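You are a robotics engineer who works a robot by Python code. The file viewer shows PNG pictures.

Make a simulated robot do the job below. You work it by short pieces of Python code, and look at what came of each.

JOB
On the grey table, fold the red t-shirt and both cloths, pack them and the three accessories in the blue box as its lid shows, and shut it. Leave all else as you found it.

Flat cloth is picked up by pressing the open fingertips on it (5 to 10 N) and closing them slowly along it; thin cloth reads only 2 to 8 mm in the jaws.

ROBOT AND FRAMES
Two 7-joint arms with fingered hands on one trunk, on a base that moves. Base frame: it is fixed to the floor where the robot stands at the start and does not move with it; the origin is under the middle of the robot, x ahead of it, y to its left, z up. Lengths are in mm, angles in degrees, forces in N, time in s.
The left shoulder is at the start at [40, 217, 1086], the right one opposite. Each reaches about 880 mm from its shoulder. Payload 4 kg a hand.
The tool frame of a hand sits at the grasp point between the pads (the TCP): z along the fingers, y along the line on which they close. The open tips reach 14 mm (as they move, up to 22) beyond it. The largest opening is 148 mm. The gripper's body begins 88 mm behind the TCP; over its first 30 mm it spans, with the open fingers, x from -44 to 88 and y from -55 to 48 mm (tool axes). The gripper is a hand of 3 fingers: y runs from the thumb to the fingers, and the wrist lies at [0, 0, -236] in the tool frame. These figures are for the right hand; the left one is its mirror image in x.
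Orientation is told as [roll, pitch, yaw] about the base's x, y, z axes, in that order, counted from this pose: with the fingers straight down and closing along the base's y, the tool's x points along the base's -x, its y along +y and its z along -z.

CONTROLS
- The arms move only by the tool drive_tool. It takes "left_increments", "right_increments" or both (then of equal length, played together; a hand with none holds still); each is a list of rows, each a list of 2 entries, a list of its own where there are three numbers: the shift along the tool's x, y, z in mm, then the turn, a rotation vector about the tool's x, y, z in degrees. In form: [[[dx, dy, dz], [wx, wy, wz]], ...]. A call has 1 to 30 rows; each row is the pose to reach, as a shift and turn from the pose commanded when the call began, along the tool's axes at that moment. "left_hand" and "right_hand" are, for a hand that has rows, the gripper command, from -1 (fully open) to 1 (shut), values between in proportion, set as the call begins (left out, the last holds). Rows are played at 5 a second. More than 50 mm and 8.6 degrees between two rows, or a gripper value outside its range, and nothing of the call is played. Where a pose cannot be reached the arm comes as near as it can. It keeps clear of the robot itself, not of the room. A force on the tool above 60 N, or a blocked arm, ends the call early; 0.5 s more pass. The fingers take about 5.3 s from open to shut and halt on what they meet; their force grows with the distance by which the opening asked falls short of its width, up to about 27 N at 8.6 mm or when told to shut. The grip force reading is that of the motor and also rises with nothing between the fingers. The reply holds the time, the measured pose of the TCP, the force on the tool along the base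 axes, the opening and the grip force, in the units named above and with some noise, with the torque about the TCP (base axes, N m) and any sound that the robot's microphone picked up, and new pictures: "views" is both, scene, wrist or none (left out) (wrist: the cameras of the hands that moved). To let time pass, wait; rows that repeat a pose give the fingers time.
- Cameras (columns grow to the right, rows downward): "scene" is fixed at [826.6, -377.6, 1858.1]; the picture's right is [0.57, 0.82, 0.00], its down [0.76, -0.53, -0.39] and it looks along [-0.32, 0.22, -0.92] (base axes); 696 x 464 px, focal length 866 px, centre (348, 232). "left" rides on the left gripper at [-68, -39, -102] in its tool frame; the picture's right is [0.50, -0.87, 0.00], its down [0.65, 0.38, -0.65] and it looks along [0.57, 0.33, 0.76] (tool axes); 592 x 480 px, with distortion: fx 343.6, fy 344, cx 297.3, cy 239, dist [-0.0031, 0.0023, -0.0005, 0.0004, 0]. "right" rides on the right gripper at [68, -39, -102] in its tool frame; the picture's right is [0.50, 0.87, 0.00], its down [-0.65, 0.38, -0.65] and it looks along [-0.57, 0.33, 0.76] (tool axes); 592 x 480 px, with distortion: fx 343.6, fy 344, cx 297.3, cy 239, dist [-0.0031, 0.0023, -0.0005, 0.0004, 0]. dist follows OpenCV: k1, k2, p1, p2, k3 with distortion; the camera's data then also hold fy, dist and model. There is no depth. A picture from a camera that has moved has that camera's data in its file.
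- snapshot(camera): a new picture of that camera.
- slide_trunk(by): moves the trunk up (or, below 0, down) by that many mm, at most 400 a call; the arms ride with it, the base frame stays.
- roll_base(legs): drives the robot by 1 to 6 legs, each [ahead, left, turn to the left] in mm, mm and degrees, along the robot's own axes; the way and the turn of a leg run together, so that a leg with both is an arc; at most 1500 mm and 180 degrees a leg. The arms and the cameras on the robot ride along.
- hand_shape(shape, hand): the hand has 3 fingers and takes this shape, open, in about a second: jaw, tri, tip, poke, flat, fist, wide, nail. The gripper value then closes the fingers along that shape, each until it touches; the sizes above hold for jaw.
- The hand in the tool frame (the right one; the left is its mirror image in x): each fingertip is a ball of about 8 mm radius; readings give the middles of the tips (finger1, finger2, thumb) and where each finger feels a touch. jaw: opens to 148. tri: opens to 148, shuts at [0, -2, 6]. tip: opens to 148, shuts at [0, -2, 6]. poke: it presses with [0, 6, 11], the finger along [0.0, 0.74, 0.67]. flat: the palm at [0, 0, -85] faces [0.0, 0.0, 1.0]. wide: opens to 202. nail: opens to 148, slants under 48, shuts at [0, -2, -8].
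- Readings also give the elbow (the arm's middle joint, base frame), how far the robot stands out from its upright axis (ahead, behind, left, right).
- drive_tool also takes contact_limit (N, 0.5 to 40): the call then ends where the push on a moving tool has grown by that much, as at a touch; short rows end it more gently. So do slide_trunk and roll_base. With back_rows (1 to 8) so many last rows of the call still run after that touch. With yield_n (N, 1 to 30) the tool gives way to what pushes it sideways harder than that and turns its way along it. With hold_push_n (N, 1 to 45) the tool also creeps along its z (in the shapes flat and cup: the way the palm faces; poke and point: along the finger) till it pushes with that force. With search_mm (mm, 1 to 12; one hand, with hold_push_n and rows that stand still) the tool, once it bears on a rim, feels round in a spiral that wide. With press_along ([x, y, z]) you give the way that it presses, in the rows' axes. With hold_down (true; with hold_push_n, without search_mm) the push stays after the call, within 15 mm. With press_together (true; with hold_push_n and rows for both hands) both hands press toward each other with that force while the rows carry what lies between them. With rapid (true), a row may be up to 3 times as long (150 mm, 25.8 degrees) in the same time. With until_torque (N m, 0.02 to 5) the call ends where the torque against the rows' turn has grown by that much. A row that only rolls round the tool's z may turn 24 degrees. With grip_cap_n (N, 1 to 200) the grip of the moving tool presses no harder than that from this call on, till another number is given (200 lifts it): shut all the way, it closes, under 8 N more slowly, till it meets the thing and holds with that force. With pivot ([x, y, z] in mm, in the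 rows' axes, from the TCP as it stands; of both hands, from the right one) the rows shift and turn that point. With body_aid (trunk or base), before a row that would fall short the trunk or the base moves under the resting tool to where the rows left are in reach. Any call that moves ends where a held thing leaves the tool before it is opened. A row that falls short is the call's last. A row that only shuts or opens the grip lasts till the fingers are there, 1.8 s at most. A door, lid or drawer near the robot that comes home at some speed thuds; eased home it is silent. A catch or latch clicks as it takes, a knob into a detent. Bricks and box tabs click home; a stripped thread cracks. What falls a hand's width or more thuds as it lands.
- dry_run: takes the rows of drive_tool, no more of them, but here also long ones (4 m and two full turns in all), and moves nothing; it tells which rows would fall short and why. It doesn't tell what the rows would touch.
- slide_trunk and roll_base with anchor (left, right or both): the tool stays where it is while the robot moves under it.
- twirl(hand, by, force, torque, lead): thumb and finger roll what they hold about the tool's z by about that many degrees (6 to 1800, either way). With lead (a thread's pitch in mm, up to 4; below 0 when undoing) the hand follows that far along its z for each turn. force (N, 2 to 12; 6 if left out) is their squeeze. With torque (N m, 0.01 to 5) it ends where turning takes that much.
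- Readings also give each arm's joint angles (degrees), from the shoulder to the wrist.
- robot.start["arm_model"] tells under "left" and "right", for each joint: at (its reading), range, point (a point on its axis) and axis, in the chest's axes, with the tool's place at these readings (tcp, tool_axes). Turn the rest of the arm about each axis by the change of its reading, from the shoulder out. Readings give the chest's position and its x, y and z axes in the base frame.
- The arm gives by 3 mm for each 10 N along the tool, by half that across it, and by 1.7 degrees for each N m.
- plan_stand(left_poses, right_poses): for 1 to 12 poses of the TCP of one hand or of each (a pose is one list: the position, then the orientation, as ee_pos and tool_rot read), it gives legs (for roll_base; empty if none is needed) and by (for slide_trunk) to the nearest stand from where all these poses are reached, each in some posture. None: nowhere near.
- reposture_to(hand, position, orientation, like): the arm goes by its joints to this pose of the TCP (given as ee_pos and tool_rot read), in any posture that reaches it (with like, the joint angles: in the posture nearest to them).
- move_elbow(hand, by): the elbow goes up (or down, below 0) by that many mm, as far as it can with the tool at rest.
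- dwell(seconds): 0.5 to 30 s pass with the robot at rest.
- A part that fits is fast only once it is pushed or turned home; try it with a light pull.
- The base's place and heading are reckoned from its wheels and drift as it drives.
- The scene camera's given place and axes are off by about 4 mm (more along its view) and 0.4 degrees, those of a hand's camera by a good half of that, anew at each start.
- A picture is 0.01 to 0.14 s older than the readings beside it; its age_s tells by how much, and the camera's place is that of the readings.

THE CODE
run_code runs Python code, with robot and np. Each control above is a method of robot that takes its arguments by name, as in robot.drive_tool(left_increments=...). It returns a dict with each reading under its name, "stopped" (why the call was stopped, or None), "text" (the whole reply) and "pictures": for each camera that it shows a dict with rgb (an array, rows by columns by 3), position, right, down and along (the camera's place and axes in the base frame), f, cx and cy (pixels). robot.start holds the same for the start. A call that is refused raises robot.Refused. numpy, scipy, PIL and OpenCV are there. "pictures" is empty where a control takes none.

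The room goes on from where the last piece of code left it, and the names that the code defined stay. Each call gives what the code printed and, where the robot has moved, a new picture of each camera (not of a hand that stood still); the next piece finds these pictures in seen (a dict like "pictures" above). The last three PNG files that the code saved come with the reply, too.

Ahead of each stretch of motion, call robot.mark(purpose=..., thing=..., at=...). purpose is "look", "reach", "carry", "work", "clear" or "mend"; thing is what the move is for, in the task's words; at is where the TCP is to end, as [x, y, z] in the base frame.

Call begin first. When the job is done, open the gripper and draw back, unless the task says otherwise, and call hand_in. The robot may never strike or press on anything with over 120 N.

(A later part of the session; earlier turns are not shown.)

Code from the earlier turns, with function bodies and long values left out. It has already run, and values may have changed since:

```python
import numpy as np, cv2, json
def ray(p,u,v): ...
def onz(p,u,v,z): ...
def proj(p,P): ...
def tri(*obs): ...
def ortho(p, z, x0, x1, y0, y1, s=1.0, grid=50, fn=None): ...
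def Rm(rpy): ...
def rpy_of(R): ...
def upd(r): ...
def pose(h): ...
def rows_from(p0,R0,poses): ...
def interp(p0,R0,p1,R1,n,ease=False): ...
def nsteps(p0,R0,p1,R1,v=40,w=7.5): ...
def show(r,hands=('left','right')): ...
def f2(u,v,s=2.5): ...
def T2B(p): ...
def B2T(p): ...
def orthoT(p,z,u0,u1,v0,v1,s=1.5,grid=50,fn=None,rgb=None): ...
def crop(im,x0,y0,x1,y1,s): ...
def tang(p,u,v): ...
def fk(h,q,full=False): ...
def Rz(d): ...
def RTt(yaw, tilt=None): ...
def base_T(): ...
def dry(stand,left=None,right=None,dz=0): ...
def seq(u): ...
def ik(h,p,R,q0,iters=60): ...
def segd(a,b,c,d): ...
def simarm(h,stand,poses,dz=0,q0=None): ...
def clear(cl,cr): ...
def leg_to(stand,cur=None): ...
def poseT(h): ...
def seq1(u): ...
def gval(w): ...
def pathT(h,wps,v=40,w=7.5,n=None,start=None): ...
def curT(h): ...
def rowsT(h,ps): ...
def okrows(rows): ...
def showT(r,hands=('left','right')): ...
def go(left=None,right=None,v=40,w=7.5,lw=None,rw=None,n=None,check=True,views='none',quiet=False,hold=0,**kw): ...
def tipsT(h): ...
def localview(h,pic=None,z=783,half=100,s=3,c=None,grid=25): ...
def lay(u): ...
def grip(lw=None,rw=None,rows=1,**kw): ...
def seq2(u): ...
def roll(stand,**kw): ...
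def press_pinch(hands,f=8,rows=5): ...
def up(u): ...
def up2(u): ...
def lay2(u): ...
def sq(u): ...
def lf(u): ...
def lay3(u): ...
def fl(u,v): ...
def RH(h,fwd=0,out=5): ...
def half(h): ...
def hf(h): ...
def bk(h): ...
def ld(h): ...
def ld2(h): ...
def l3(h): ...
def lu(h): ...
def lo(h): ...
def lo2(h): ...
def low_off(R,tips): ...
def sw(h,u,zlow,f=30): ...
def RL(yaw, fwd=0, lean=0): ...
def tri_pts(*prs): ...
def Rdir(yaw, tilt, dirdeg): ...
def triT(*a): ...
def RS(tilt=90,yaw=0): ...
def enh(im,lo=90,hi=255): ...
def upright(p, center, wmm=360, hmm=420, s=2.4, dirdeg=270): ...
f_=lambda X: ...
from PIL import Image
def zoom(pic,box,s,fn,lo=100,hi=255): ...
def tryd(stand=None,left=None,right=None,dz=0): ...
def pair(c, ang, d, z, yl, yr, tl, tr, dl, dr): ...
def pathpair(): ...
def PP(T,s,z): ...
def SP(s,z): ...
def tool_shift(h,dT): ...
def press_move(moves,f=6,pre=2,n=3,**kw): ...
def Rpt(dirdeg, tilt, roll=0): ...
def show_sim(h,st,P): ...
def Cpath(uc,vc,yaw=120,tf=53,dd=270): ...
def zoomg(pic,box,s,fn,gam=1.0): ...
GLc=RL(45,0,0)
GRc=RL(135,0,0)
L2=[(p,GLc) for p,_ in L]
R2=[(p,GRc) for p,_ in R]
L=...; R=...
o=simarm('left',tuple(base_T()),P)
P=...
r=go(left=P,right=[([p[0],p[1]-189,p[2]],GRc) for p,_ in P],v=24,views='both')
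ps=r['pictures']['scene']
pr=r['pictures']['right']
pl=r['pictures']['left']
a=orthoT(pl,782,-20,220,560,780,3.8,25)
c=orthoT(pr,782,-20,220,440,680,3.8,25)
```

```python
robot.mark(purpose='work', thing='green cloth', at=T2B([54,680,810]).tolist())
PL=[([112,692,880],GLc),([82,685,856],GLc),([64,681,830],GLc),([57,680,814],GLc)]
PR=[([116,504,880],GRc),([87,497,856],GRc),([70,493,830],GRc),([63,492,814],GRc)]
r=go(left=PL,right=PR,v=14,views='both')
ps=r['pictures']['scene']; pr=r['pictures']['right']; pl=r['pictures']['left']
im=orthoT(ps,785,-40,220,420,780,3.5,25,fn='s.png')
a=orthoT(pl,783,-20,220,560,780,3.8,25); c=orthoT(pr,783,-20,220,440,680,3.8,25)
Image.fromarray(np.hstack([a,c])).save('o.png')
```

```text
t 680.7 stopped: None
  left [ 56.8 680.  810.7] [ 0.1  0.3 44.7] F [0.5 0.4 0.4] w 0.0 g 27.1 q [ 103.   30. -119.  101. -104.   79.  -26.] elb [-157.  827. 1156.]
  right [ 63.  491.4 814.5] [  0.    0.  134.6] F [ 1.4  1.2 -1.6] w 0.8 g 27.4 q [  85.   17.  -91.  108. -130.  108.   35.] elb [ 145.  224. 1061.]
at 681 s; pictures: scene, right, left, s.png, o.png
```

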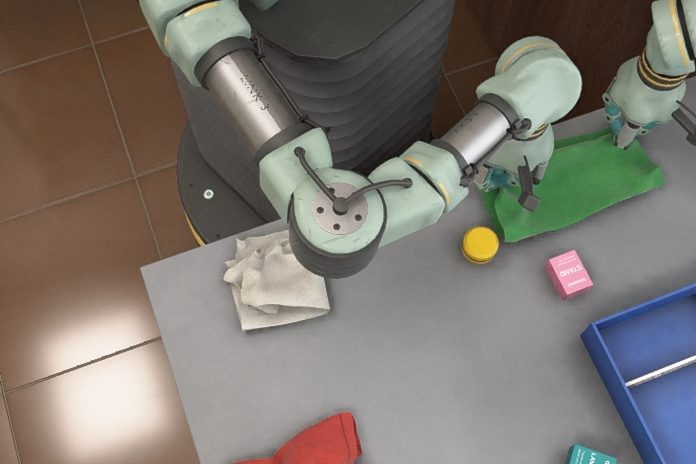

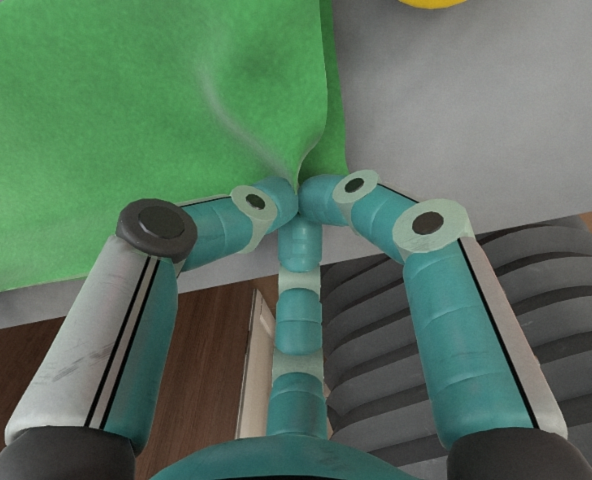

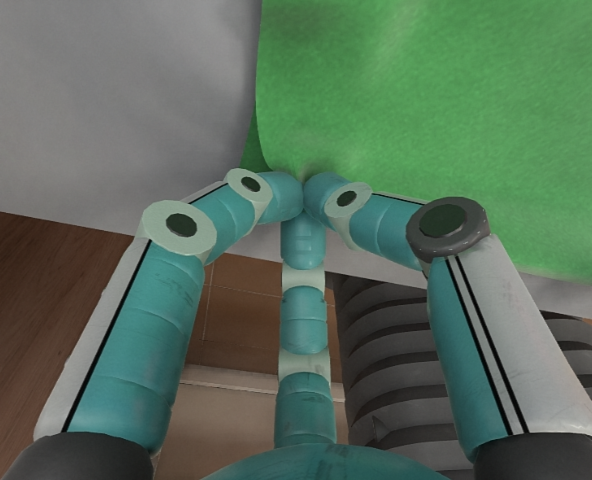

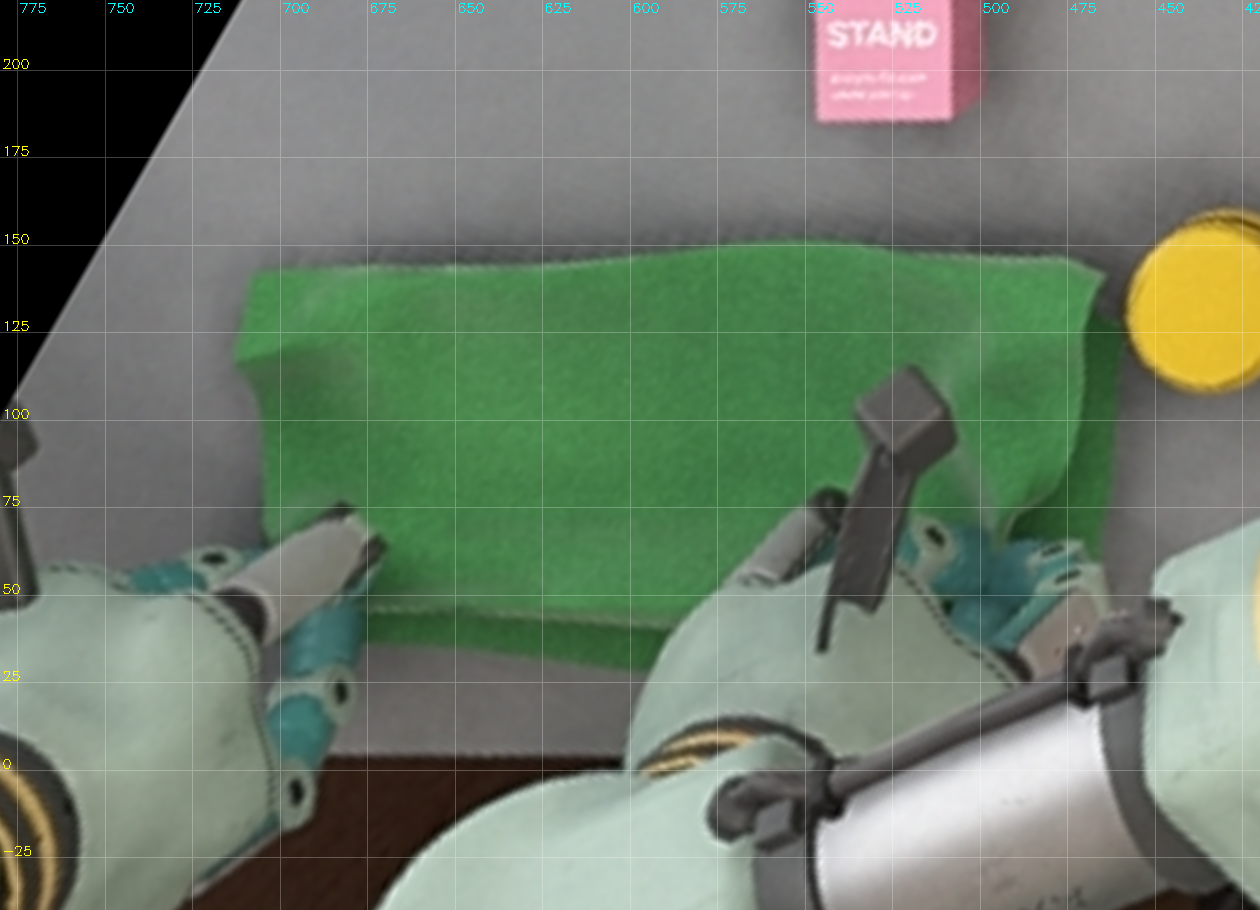

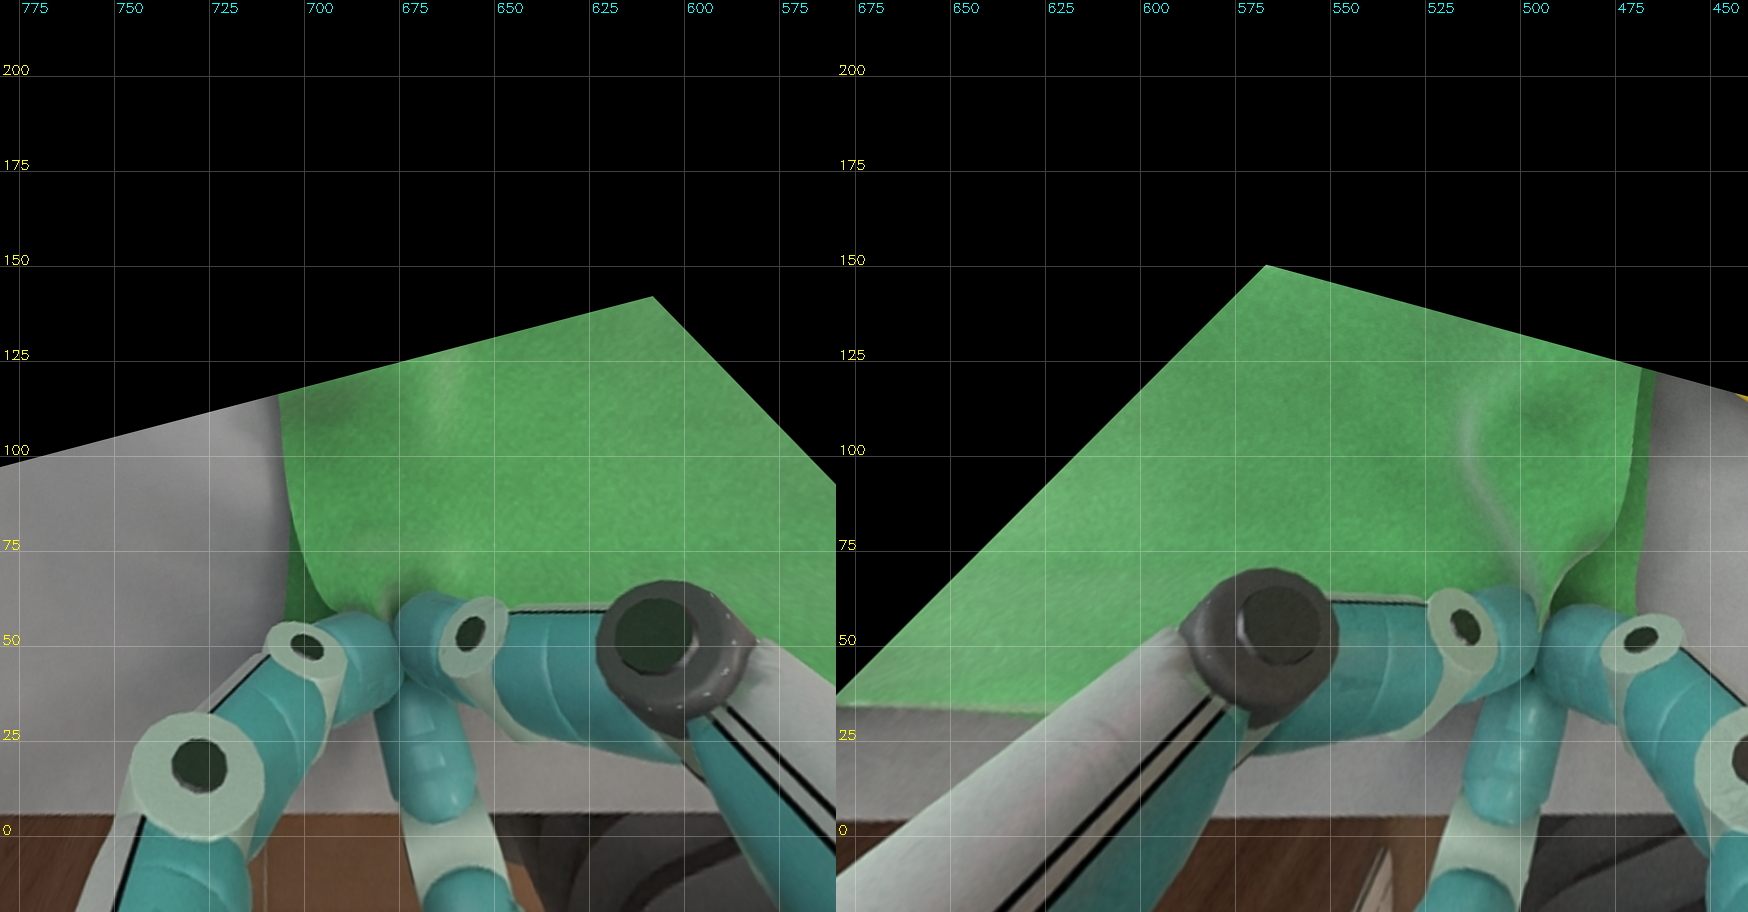

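```python
r=go(left=[([42,679,820],GLc),([46,679,811],GLc),([53,679,806],GLc)],right=[([47,491,820],GRc),([51,491,811],GRc),([58,491,806],GRc)],v=9,quiet=True)
robot.mark(purpose='clear', thing='green cloth', at=T2B([180,760,890]).tolist())
r=grip(lw=44,rw=44,rows=2)
r=go(left=[([54,681,835],GLc),([190,760,890],RL(50,6,0))],right=[([58,490,835],GRc),([75,540,890],RL(125,0,-4))],v=28,views='both')
ps=r['pictures']['scene']; pr=r['pictures']['right']; pl=r['pictures']['left']
a=orthoT(pl,785,-20,220,560,780,3.8,25); c=orthoT(pr,785,-20,220,440,680,3.8,25)
Image.fromarray(np.hstack([a,c])).save('o.png')
```

```text
t 683.4 stopped: None
  left [ 52.5 679.2 802.7] [ 0.2  0.3 44.7] F [ 0.4  0.2 -0.7] w 45.6 g 0.1 q [ 103.   30. -119.  101. -105.   78.  -24.] elb [-158.  829. 1151.]
  right [ 57.8 490.3 806.2] [  0.    0.  134.6] F [ 1.   0.5 -1.8] w 45.6 g 0.0 q [  84.   17.  -92.  108. -131.  108.   36.] elb [ 144.  224. 1055.]
t 686.1 stopped: None
  left [190.7 760.1 885.9] [-4.5 -3.6 49.9] F [-0.1  0.5 -0.8] w 45.6 g 0.0 q [ 105.   20. -117.   60.  -93.   87.  -55.] elb [-114.  780. 1167.]
  right [ 75.4 539.7 889.9] [ -2.3  -3.2 124.8] F [ 1.6  0.2 -2.4] w 45.6 g 0.0 q [  91.   13.  -85.  100. -126.  112.   40.] elb [ 140.  251. 1103.]
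at 686 s; pictures: scene, right, left, o.png
```

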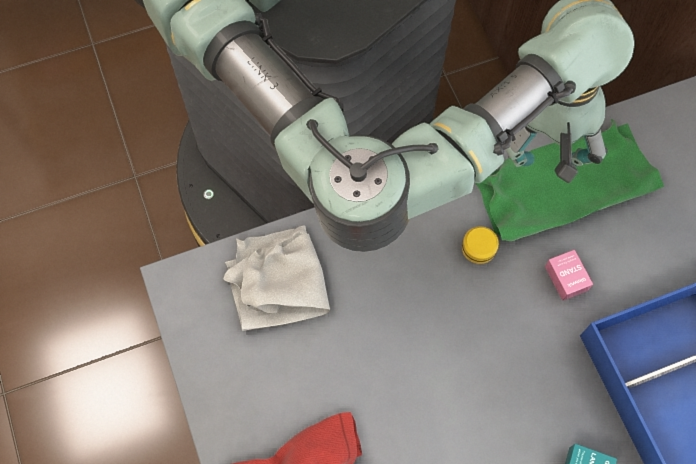

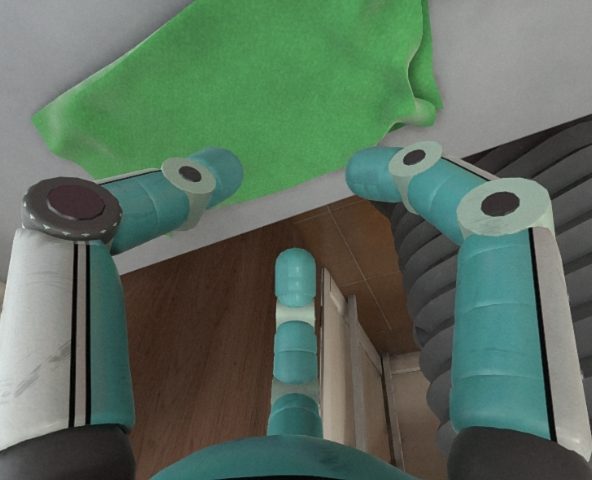

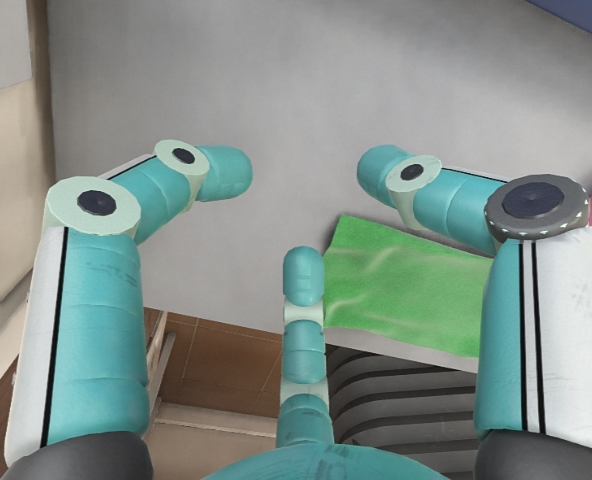

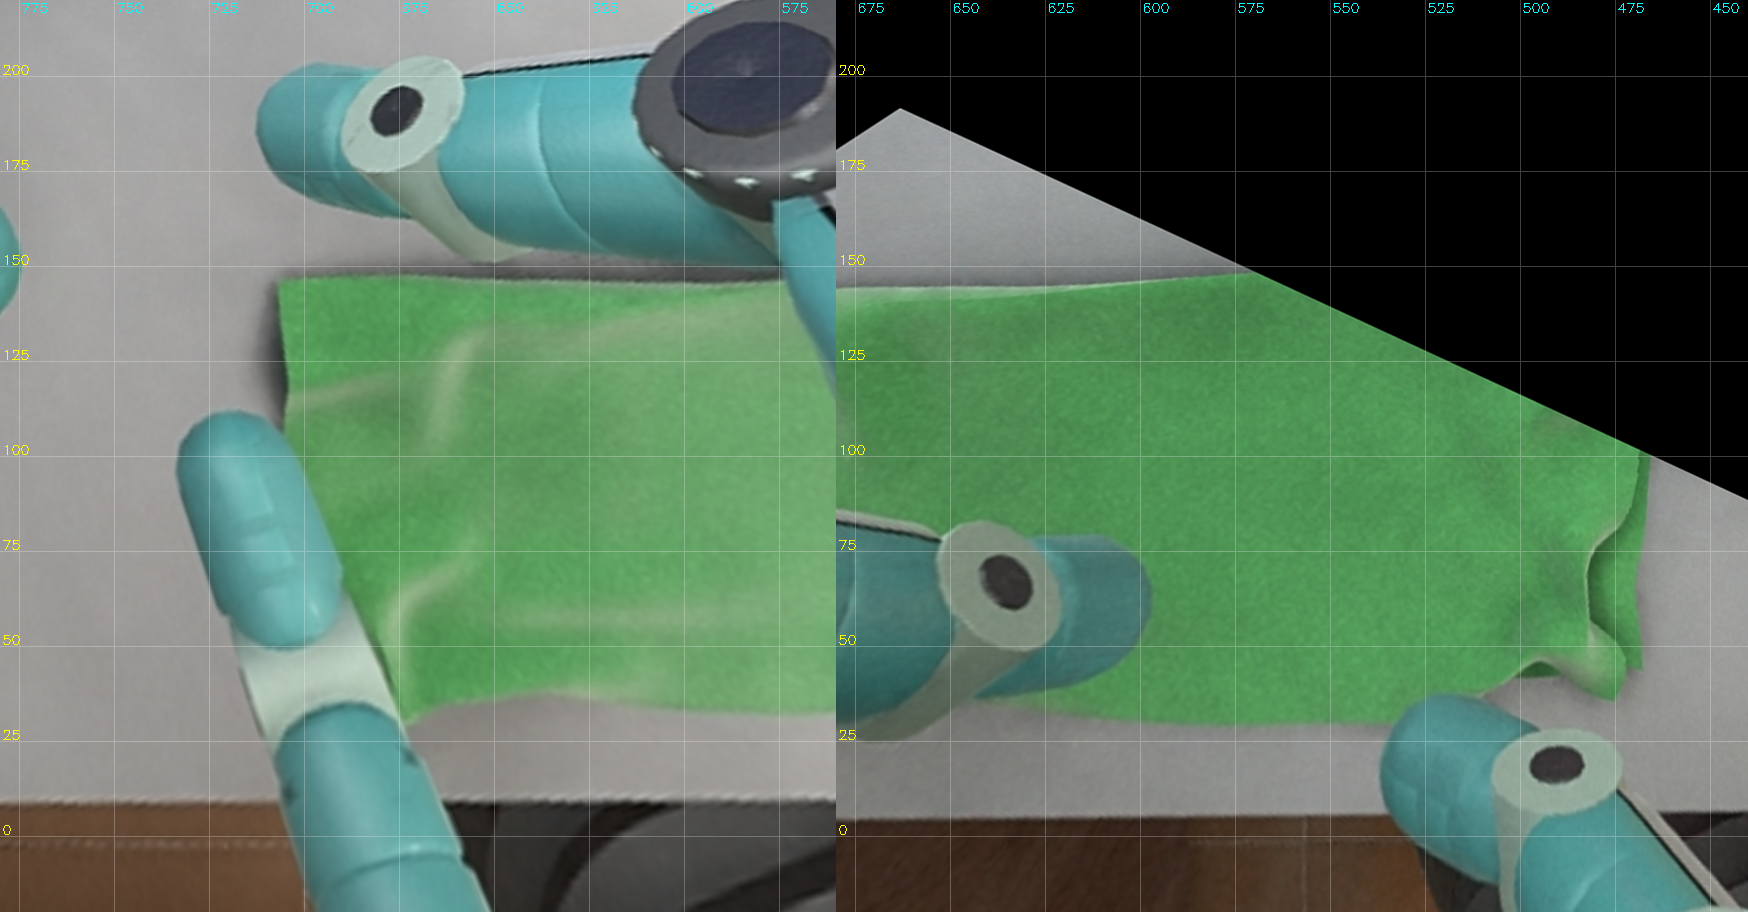

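```python
GRe=RL(120,0,0)
Rp=[([78,620,870],RL(122,0,-2)),([80,686,825],GRe)]
full=Rp+[([80,686,797],GRe)]+Cpath(82,584)[2:]
best=None
for Lp in (([250,790,930],RL(45,14,4)),([270,790,950],RL(45,20,4)),([290,790,950],RL(45,26,4))):
    o=str(tryd(left=[Lp]*len(full),right=full)); print(Lp[0],o[:250])
    if 'every' in o: best=Lp; break
o=simarm('left',tuple(base_T()),[best]); print(np.round(o[0][2][1]))
robot.mark(purpose='reach', thing='green cloth', at=T2B([80,686,797]).tolist())
r=go(left=[best,best],right=Rp,rw=48,v=28,views='wrist')
pr=r['pictures']['right']; pl=r['pictures']['left']
b=localview('right',pr,z=784,half=90,s=5.5); Image.fromarray(b).save('o.png')
```

```text
[250, 790, 930] every row is in reach
[ -80.  746. 1152.]
t 689.0 stopped: None
  left [249.6 790.  930.2] [-12.7  -7.1  45.6] F [ 0.4  0.1 -1.2] w 45.6 g 0.1 q [ 102.   14. -113.   34.  -88.   90.  -78.] elb [ -86.  748. 1157.]
  right [ 80.6 685.6 825.1] [  0.    0.1 119.6] F [ 1.1  0.7 -1.6] w 48.9 g 0.0 q [  88.  -15.  -92.   53. -125.  106.   28.] elb [  54.  404. 1076.]
at 689 s; pictures: scene, right, left, o.png
```

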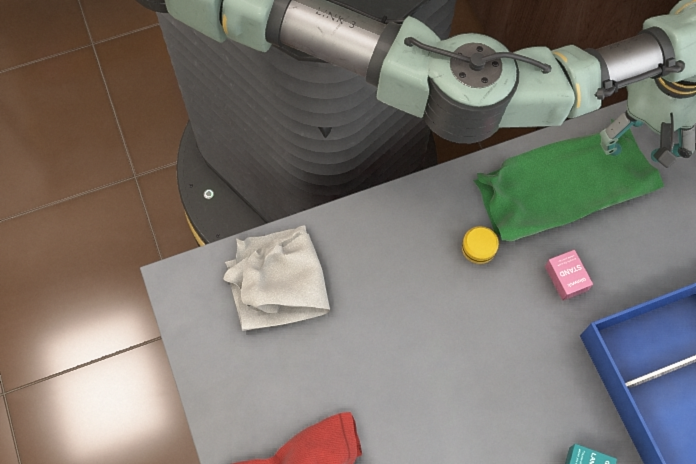

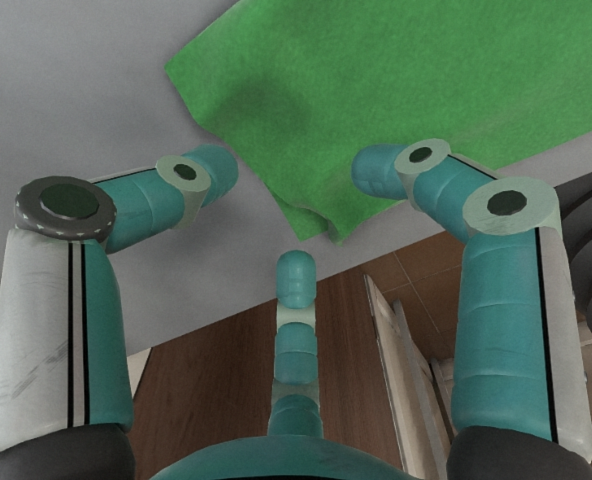

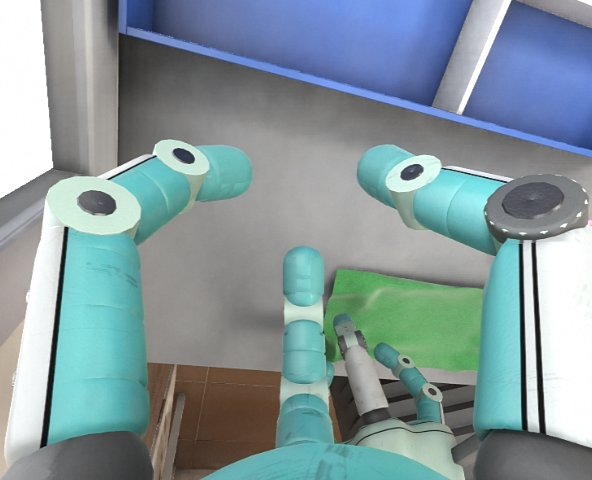

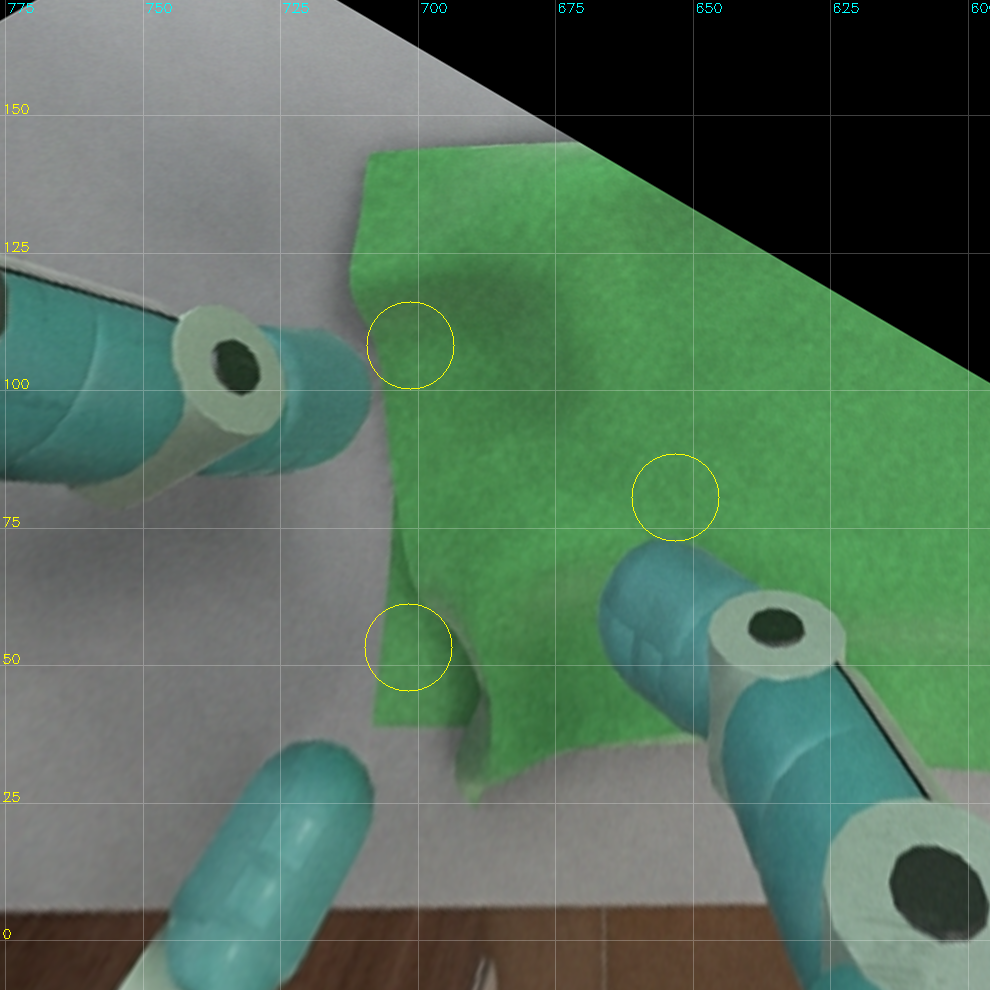

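```python
r=go(right=[([84,686,803],GRe)],v=15,quiet=True)
robot.mark(purpose='work', thing='green cloth', at=T2B([86,490,822]).tolist())
r=press_pinch(['right'],f=8,rows=5)
r=go(right=[([84,678,822],Rdir(120,2,270)),([84,660,845],Rdir(120,6,270))],v=16,views='both')
print(r['right_fingertips'])
ps=r['pictures']['scene']; pr=r['pictures']['right']
pl=robot.snapshot(camera='left')['pictures']['left']
zoomg(pl,(290,230,500,410),6,'l.png')
im=orthoT(ps,785,-40,220,420,780,3.5,25,fn='s.png')
```

```text
t 692.4 stopped: None
  right [ 86.3 685.4 792.9] [ -0.3   0.2 119.5] F [2.6 0.4 5.4] w 42.1 g 3.3 q [  84.  -15.  -93.   51. -126.  103.   28.] elb [  51.  406. 1056.]
t 694.0 stopped: None
  right [ 85.2 685.2 791.6] [ -0.3   0.1 119.6] F [1.2 0.1 8.9] w 22.1 g 26.9 q [  84.  -15.  -93.   51. -126.  103.   28.] elb [  50.  405. 1055.]
[[[7.7, 4.1, 1.0], [-6.6, 3.3, -0.1], [0.1, -11.4, 2.5]]]
t 695.5 stopped: None
  right [ 84.1 660.  840.5] [ -2.5  -5.3 120.2] F [ 1.3  0.8 -2. ] w 20.2 g 27.1 q [  87.   -5.  -88.   70. -126.  103.   37.] elb [  94.  353. 1075.]
[[7.7, 4.1, 1.0], [-6.7, 3.4, 1.3], [0.1, -11.4, 2.5]]
at 696 s; pictures: scene, right, l.png, s.png
```

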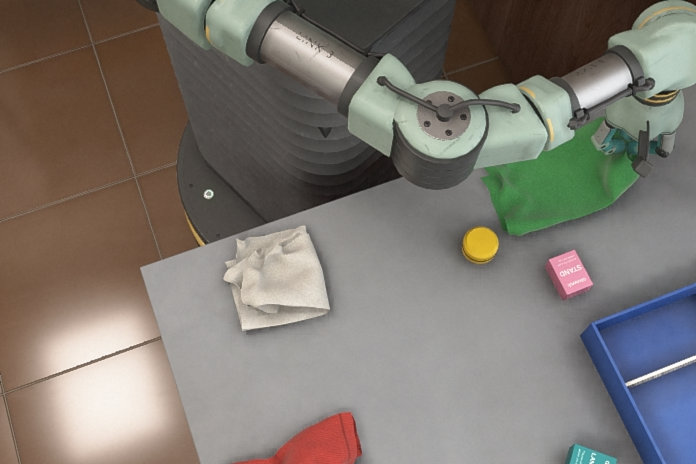

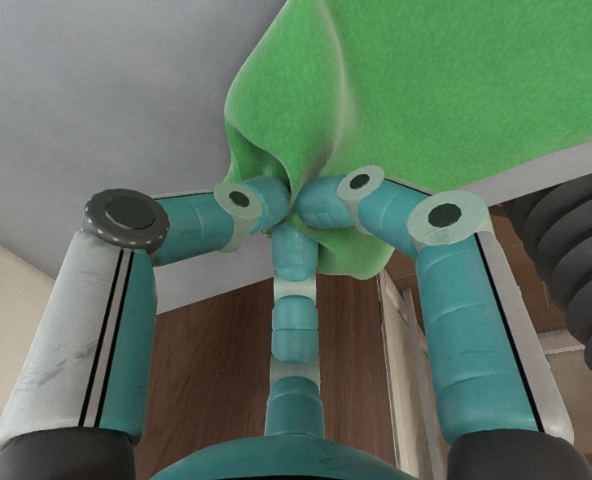

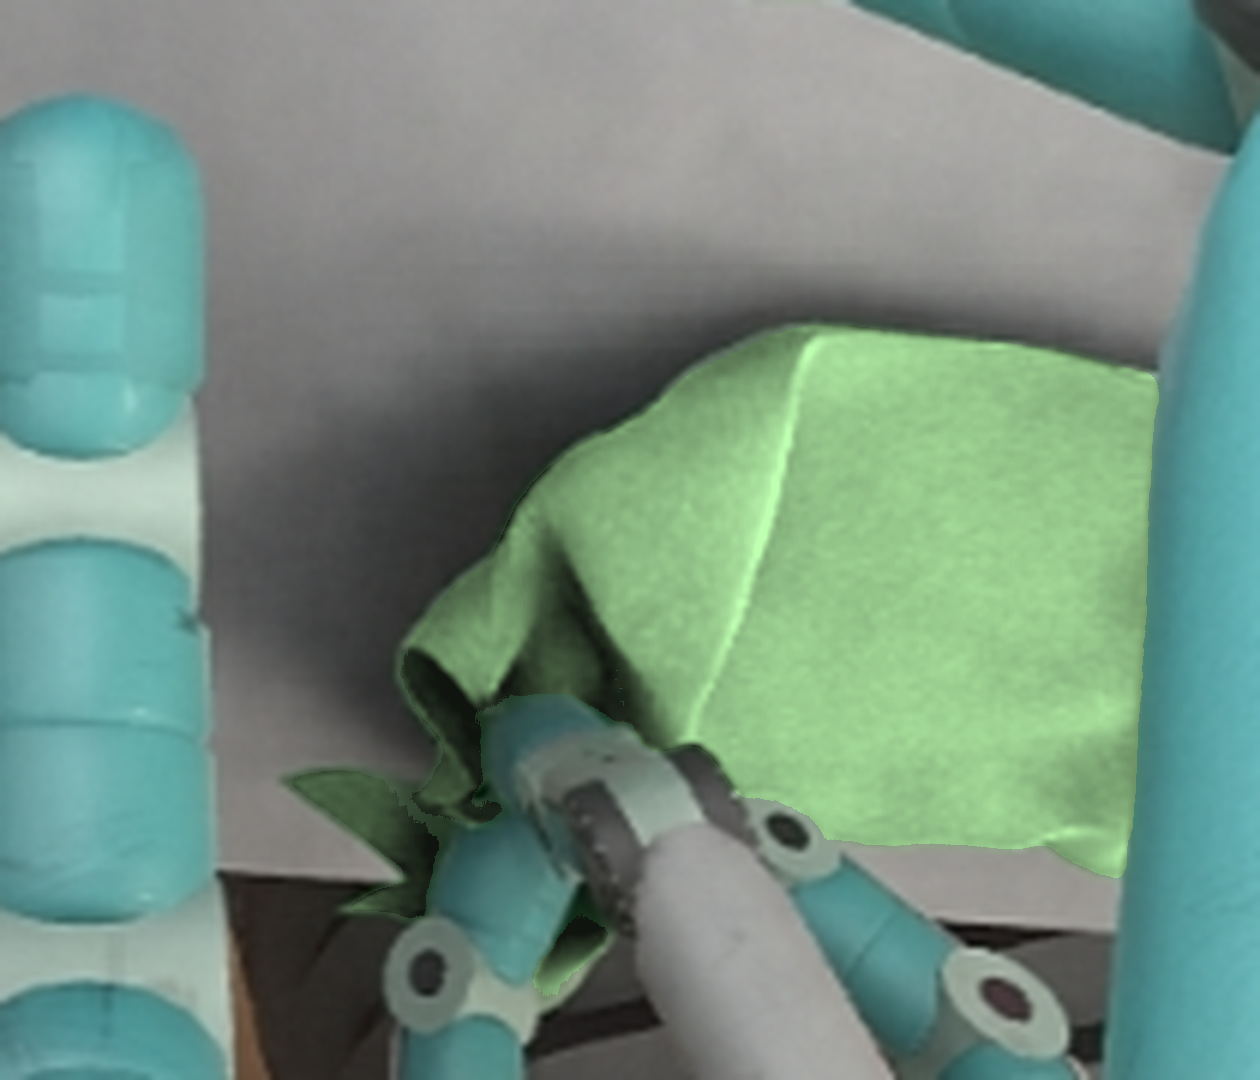

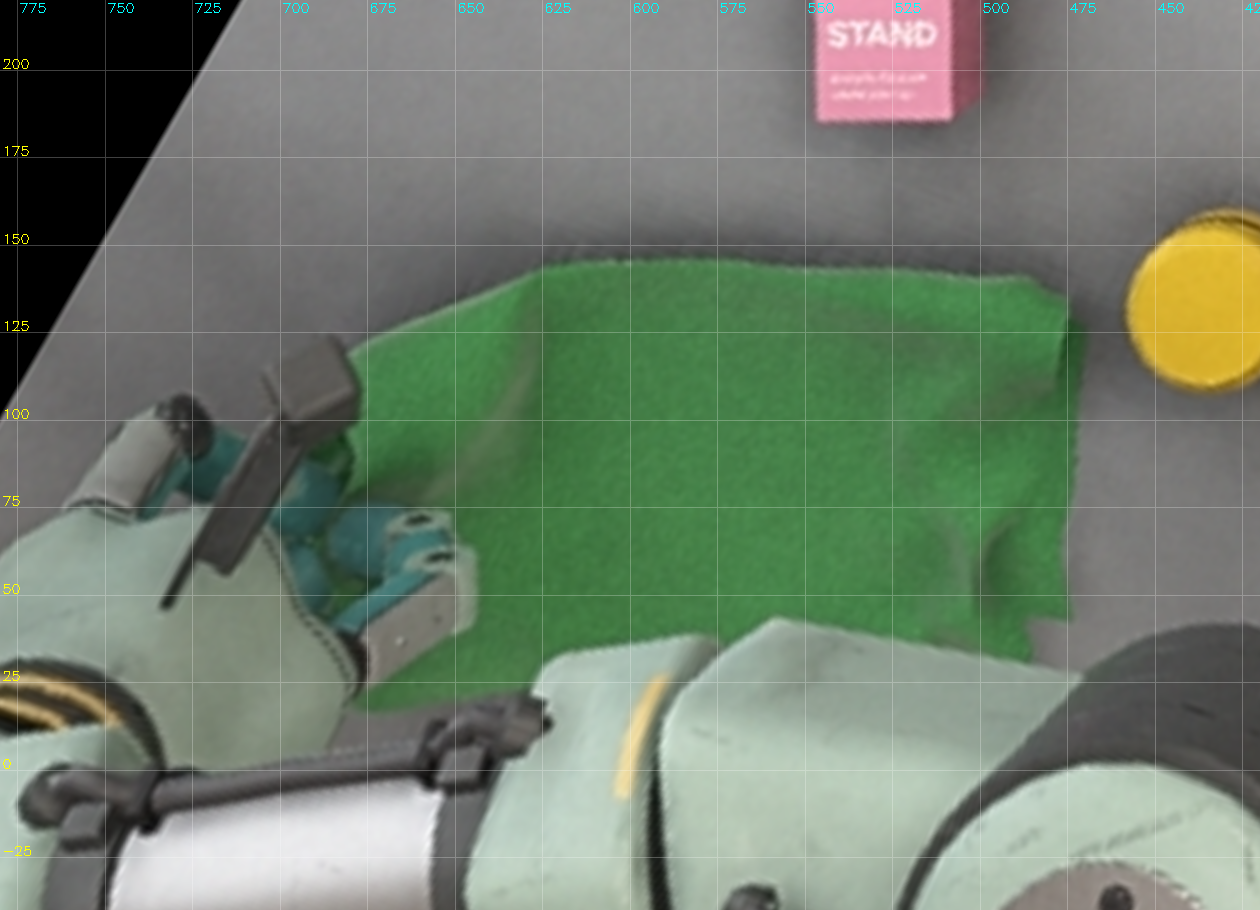

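```python
P=[([84,630,876],Rdir(120,16,270)),([85,595,884],Rdir(120,28,270)),([86,552,873],Rdir(120,42,270)),([87,520,850],Rdir(120,50,270))]
r=go(right=P,v=16,views='both')
print(r['right_fingertips'])
ps=r['pictures']['scene']; pr=r['pictures']['right']
pl=robot.snapshot(camera='left')['pictures']['left']
im=orthoT(ps,790,-40,220,420,780,3.5,25,fn='s.png')
```

```text
t 698.8 stopped: None
  right [ 87.5 518.3 848.7] [-31.1 -41.5 132.4] F [ 1.6 -0.  -3.5] w 19.7 g 27.0 q [  57.   40.  -66.  125. -138.   66.   55.] elb [108.  64. 939.]
[[7.7, 4.1, 1.0], [-6.7, 3.4, 1.3], [0.1, -11.4, 2.5]]
at 699 s; pictures: scene, right, s.png
```

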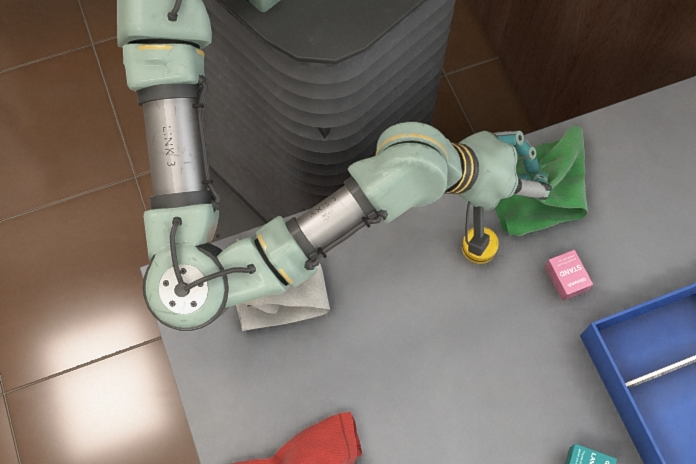

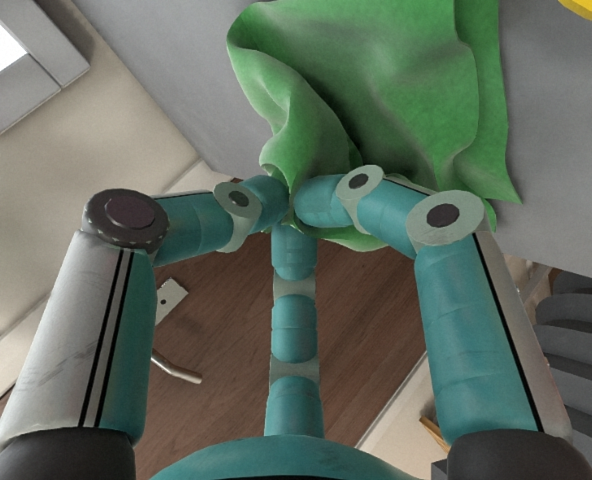

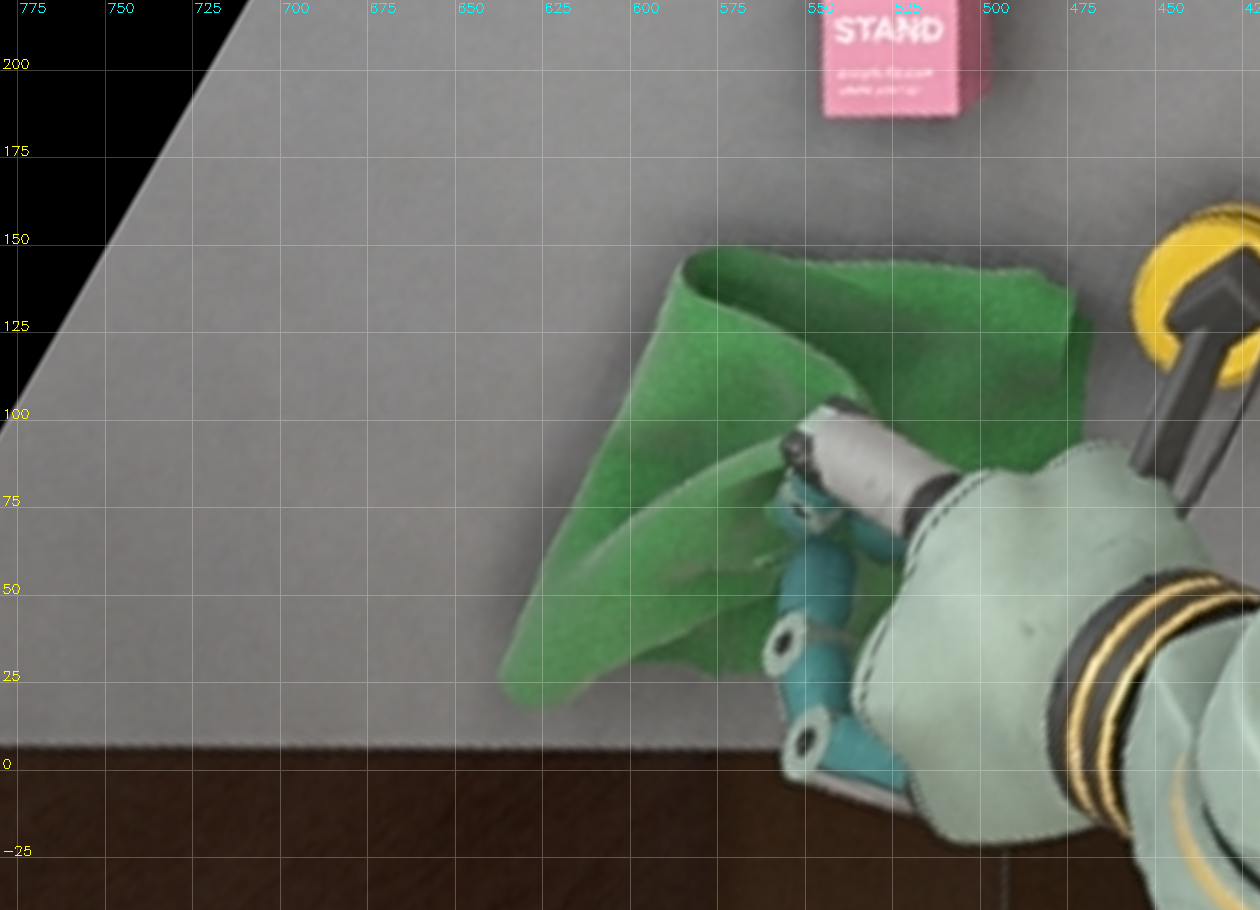

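```python
Image.fromarray(pl['rgb']).resize((1184,960),Image.LANCZOS).save('l.png')
zoomg(ps,(480,110,610,250),9,'s.png'); zoomg(pr,(200,0,540,270),4,'r.png')
```

```text
at 699 s; pictures: l.png, s.png, r.png
```

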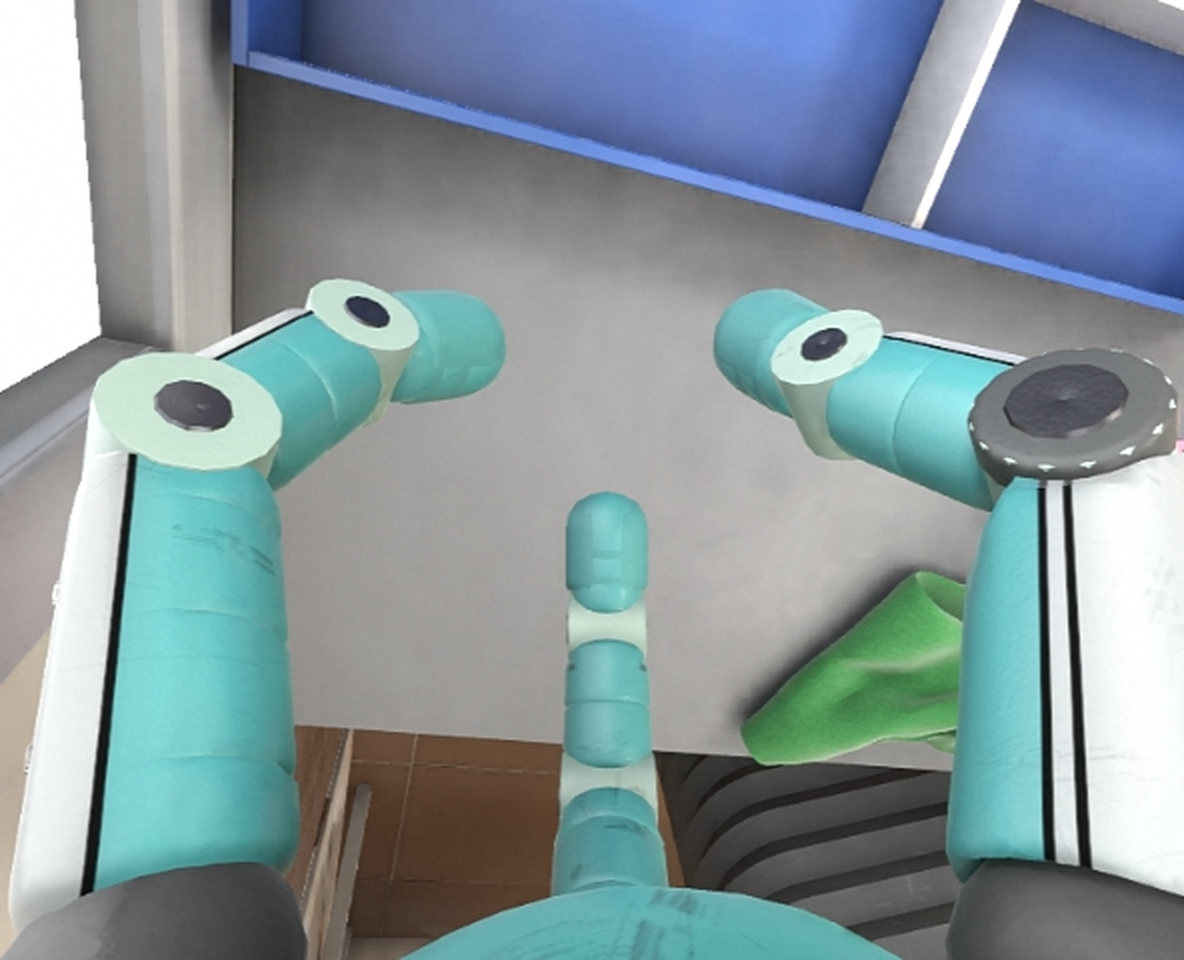

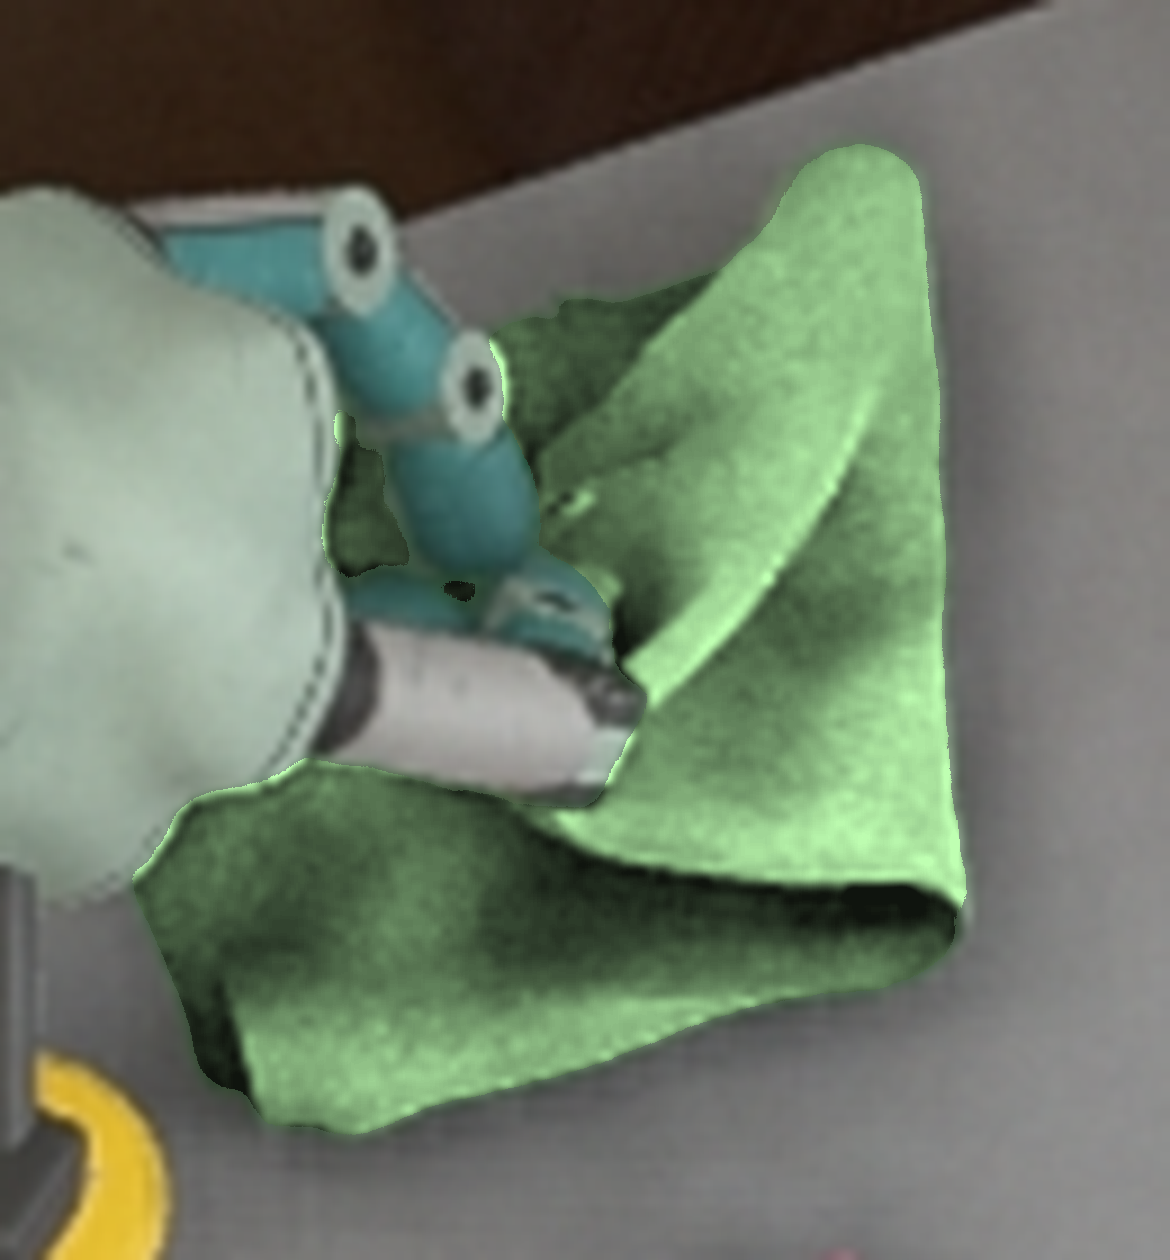

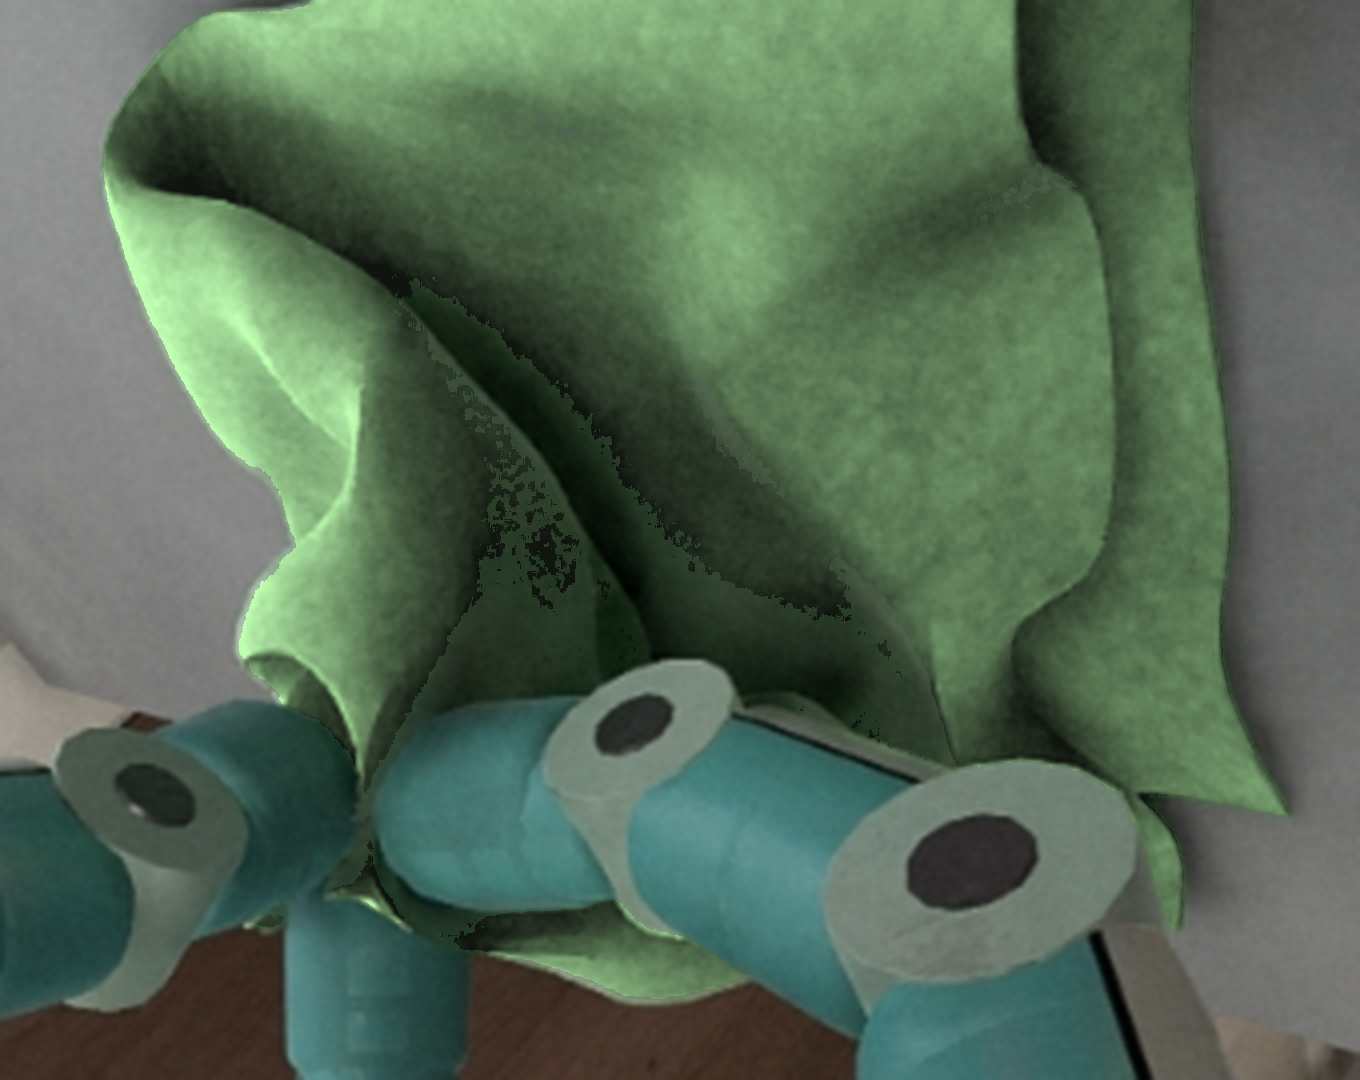

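```python
Rg=Rdir(120,47,268)
r=go(right=[([90,503,836],Rg),([91,494,822],Rg)],v=10,views='scene')
ps=r['pictures']['scene']; im=orthoT(ps,790,-40,220,420,720,3.5,25,fn='o.png')
robot.mark(purpose='clear', thing='green cloth', at=T2B([80,450,900]).tolist())
r=go(right=[([91,494,826],Rg)],rw=44,hold=4,v=10,quiet=True)
r=go(right=[([88,474,858],Rg),([80,450,905],Rdir(115,25,268))],v=25,views='both')
ps=r['pictures']['scene']; pr=r['pictures']['right']
im=orthoT(ps,792,-20,200,440,680,5,25,fn='s.png')
```

```text
t 701.3 stopped: None
  right [ 91.4 493.5 821.6] [-29.7 -38.2 130.5] F [ 1.6 -0.4 -3.1] w 19.7 g 27.1 q [  55.   42.  -68.  126. -141.   66.   54.] elb [101.  45. 936.]
t 704.2 stopped: None
  right [ 79.5 449.5 904.5] [-12.1 -22.2 117.5] F [ 1.7  0.7 -3.3] w 43.7 g 0.0 q [  80.   38.  -71.  128. -129.   98.   56.] elb [ 145.   88. 1048.]
at 704 s; pictures: scene, right, o.png, s.png
```

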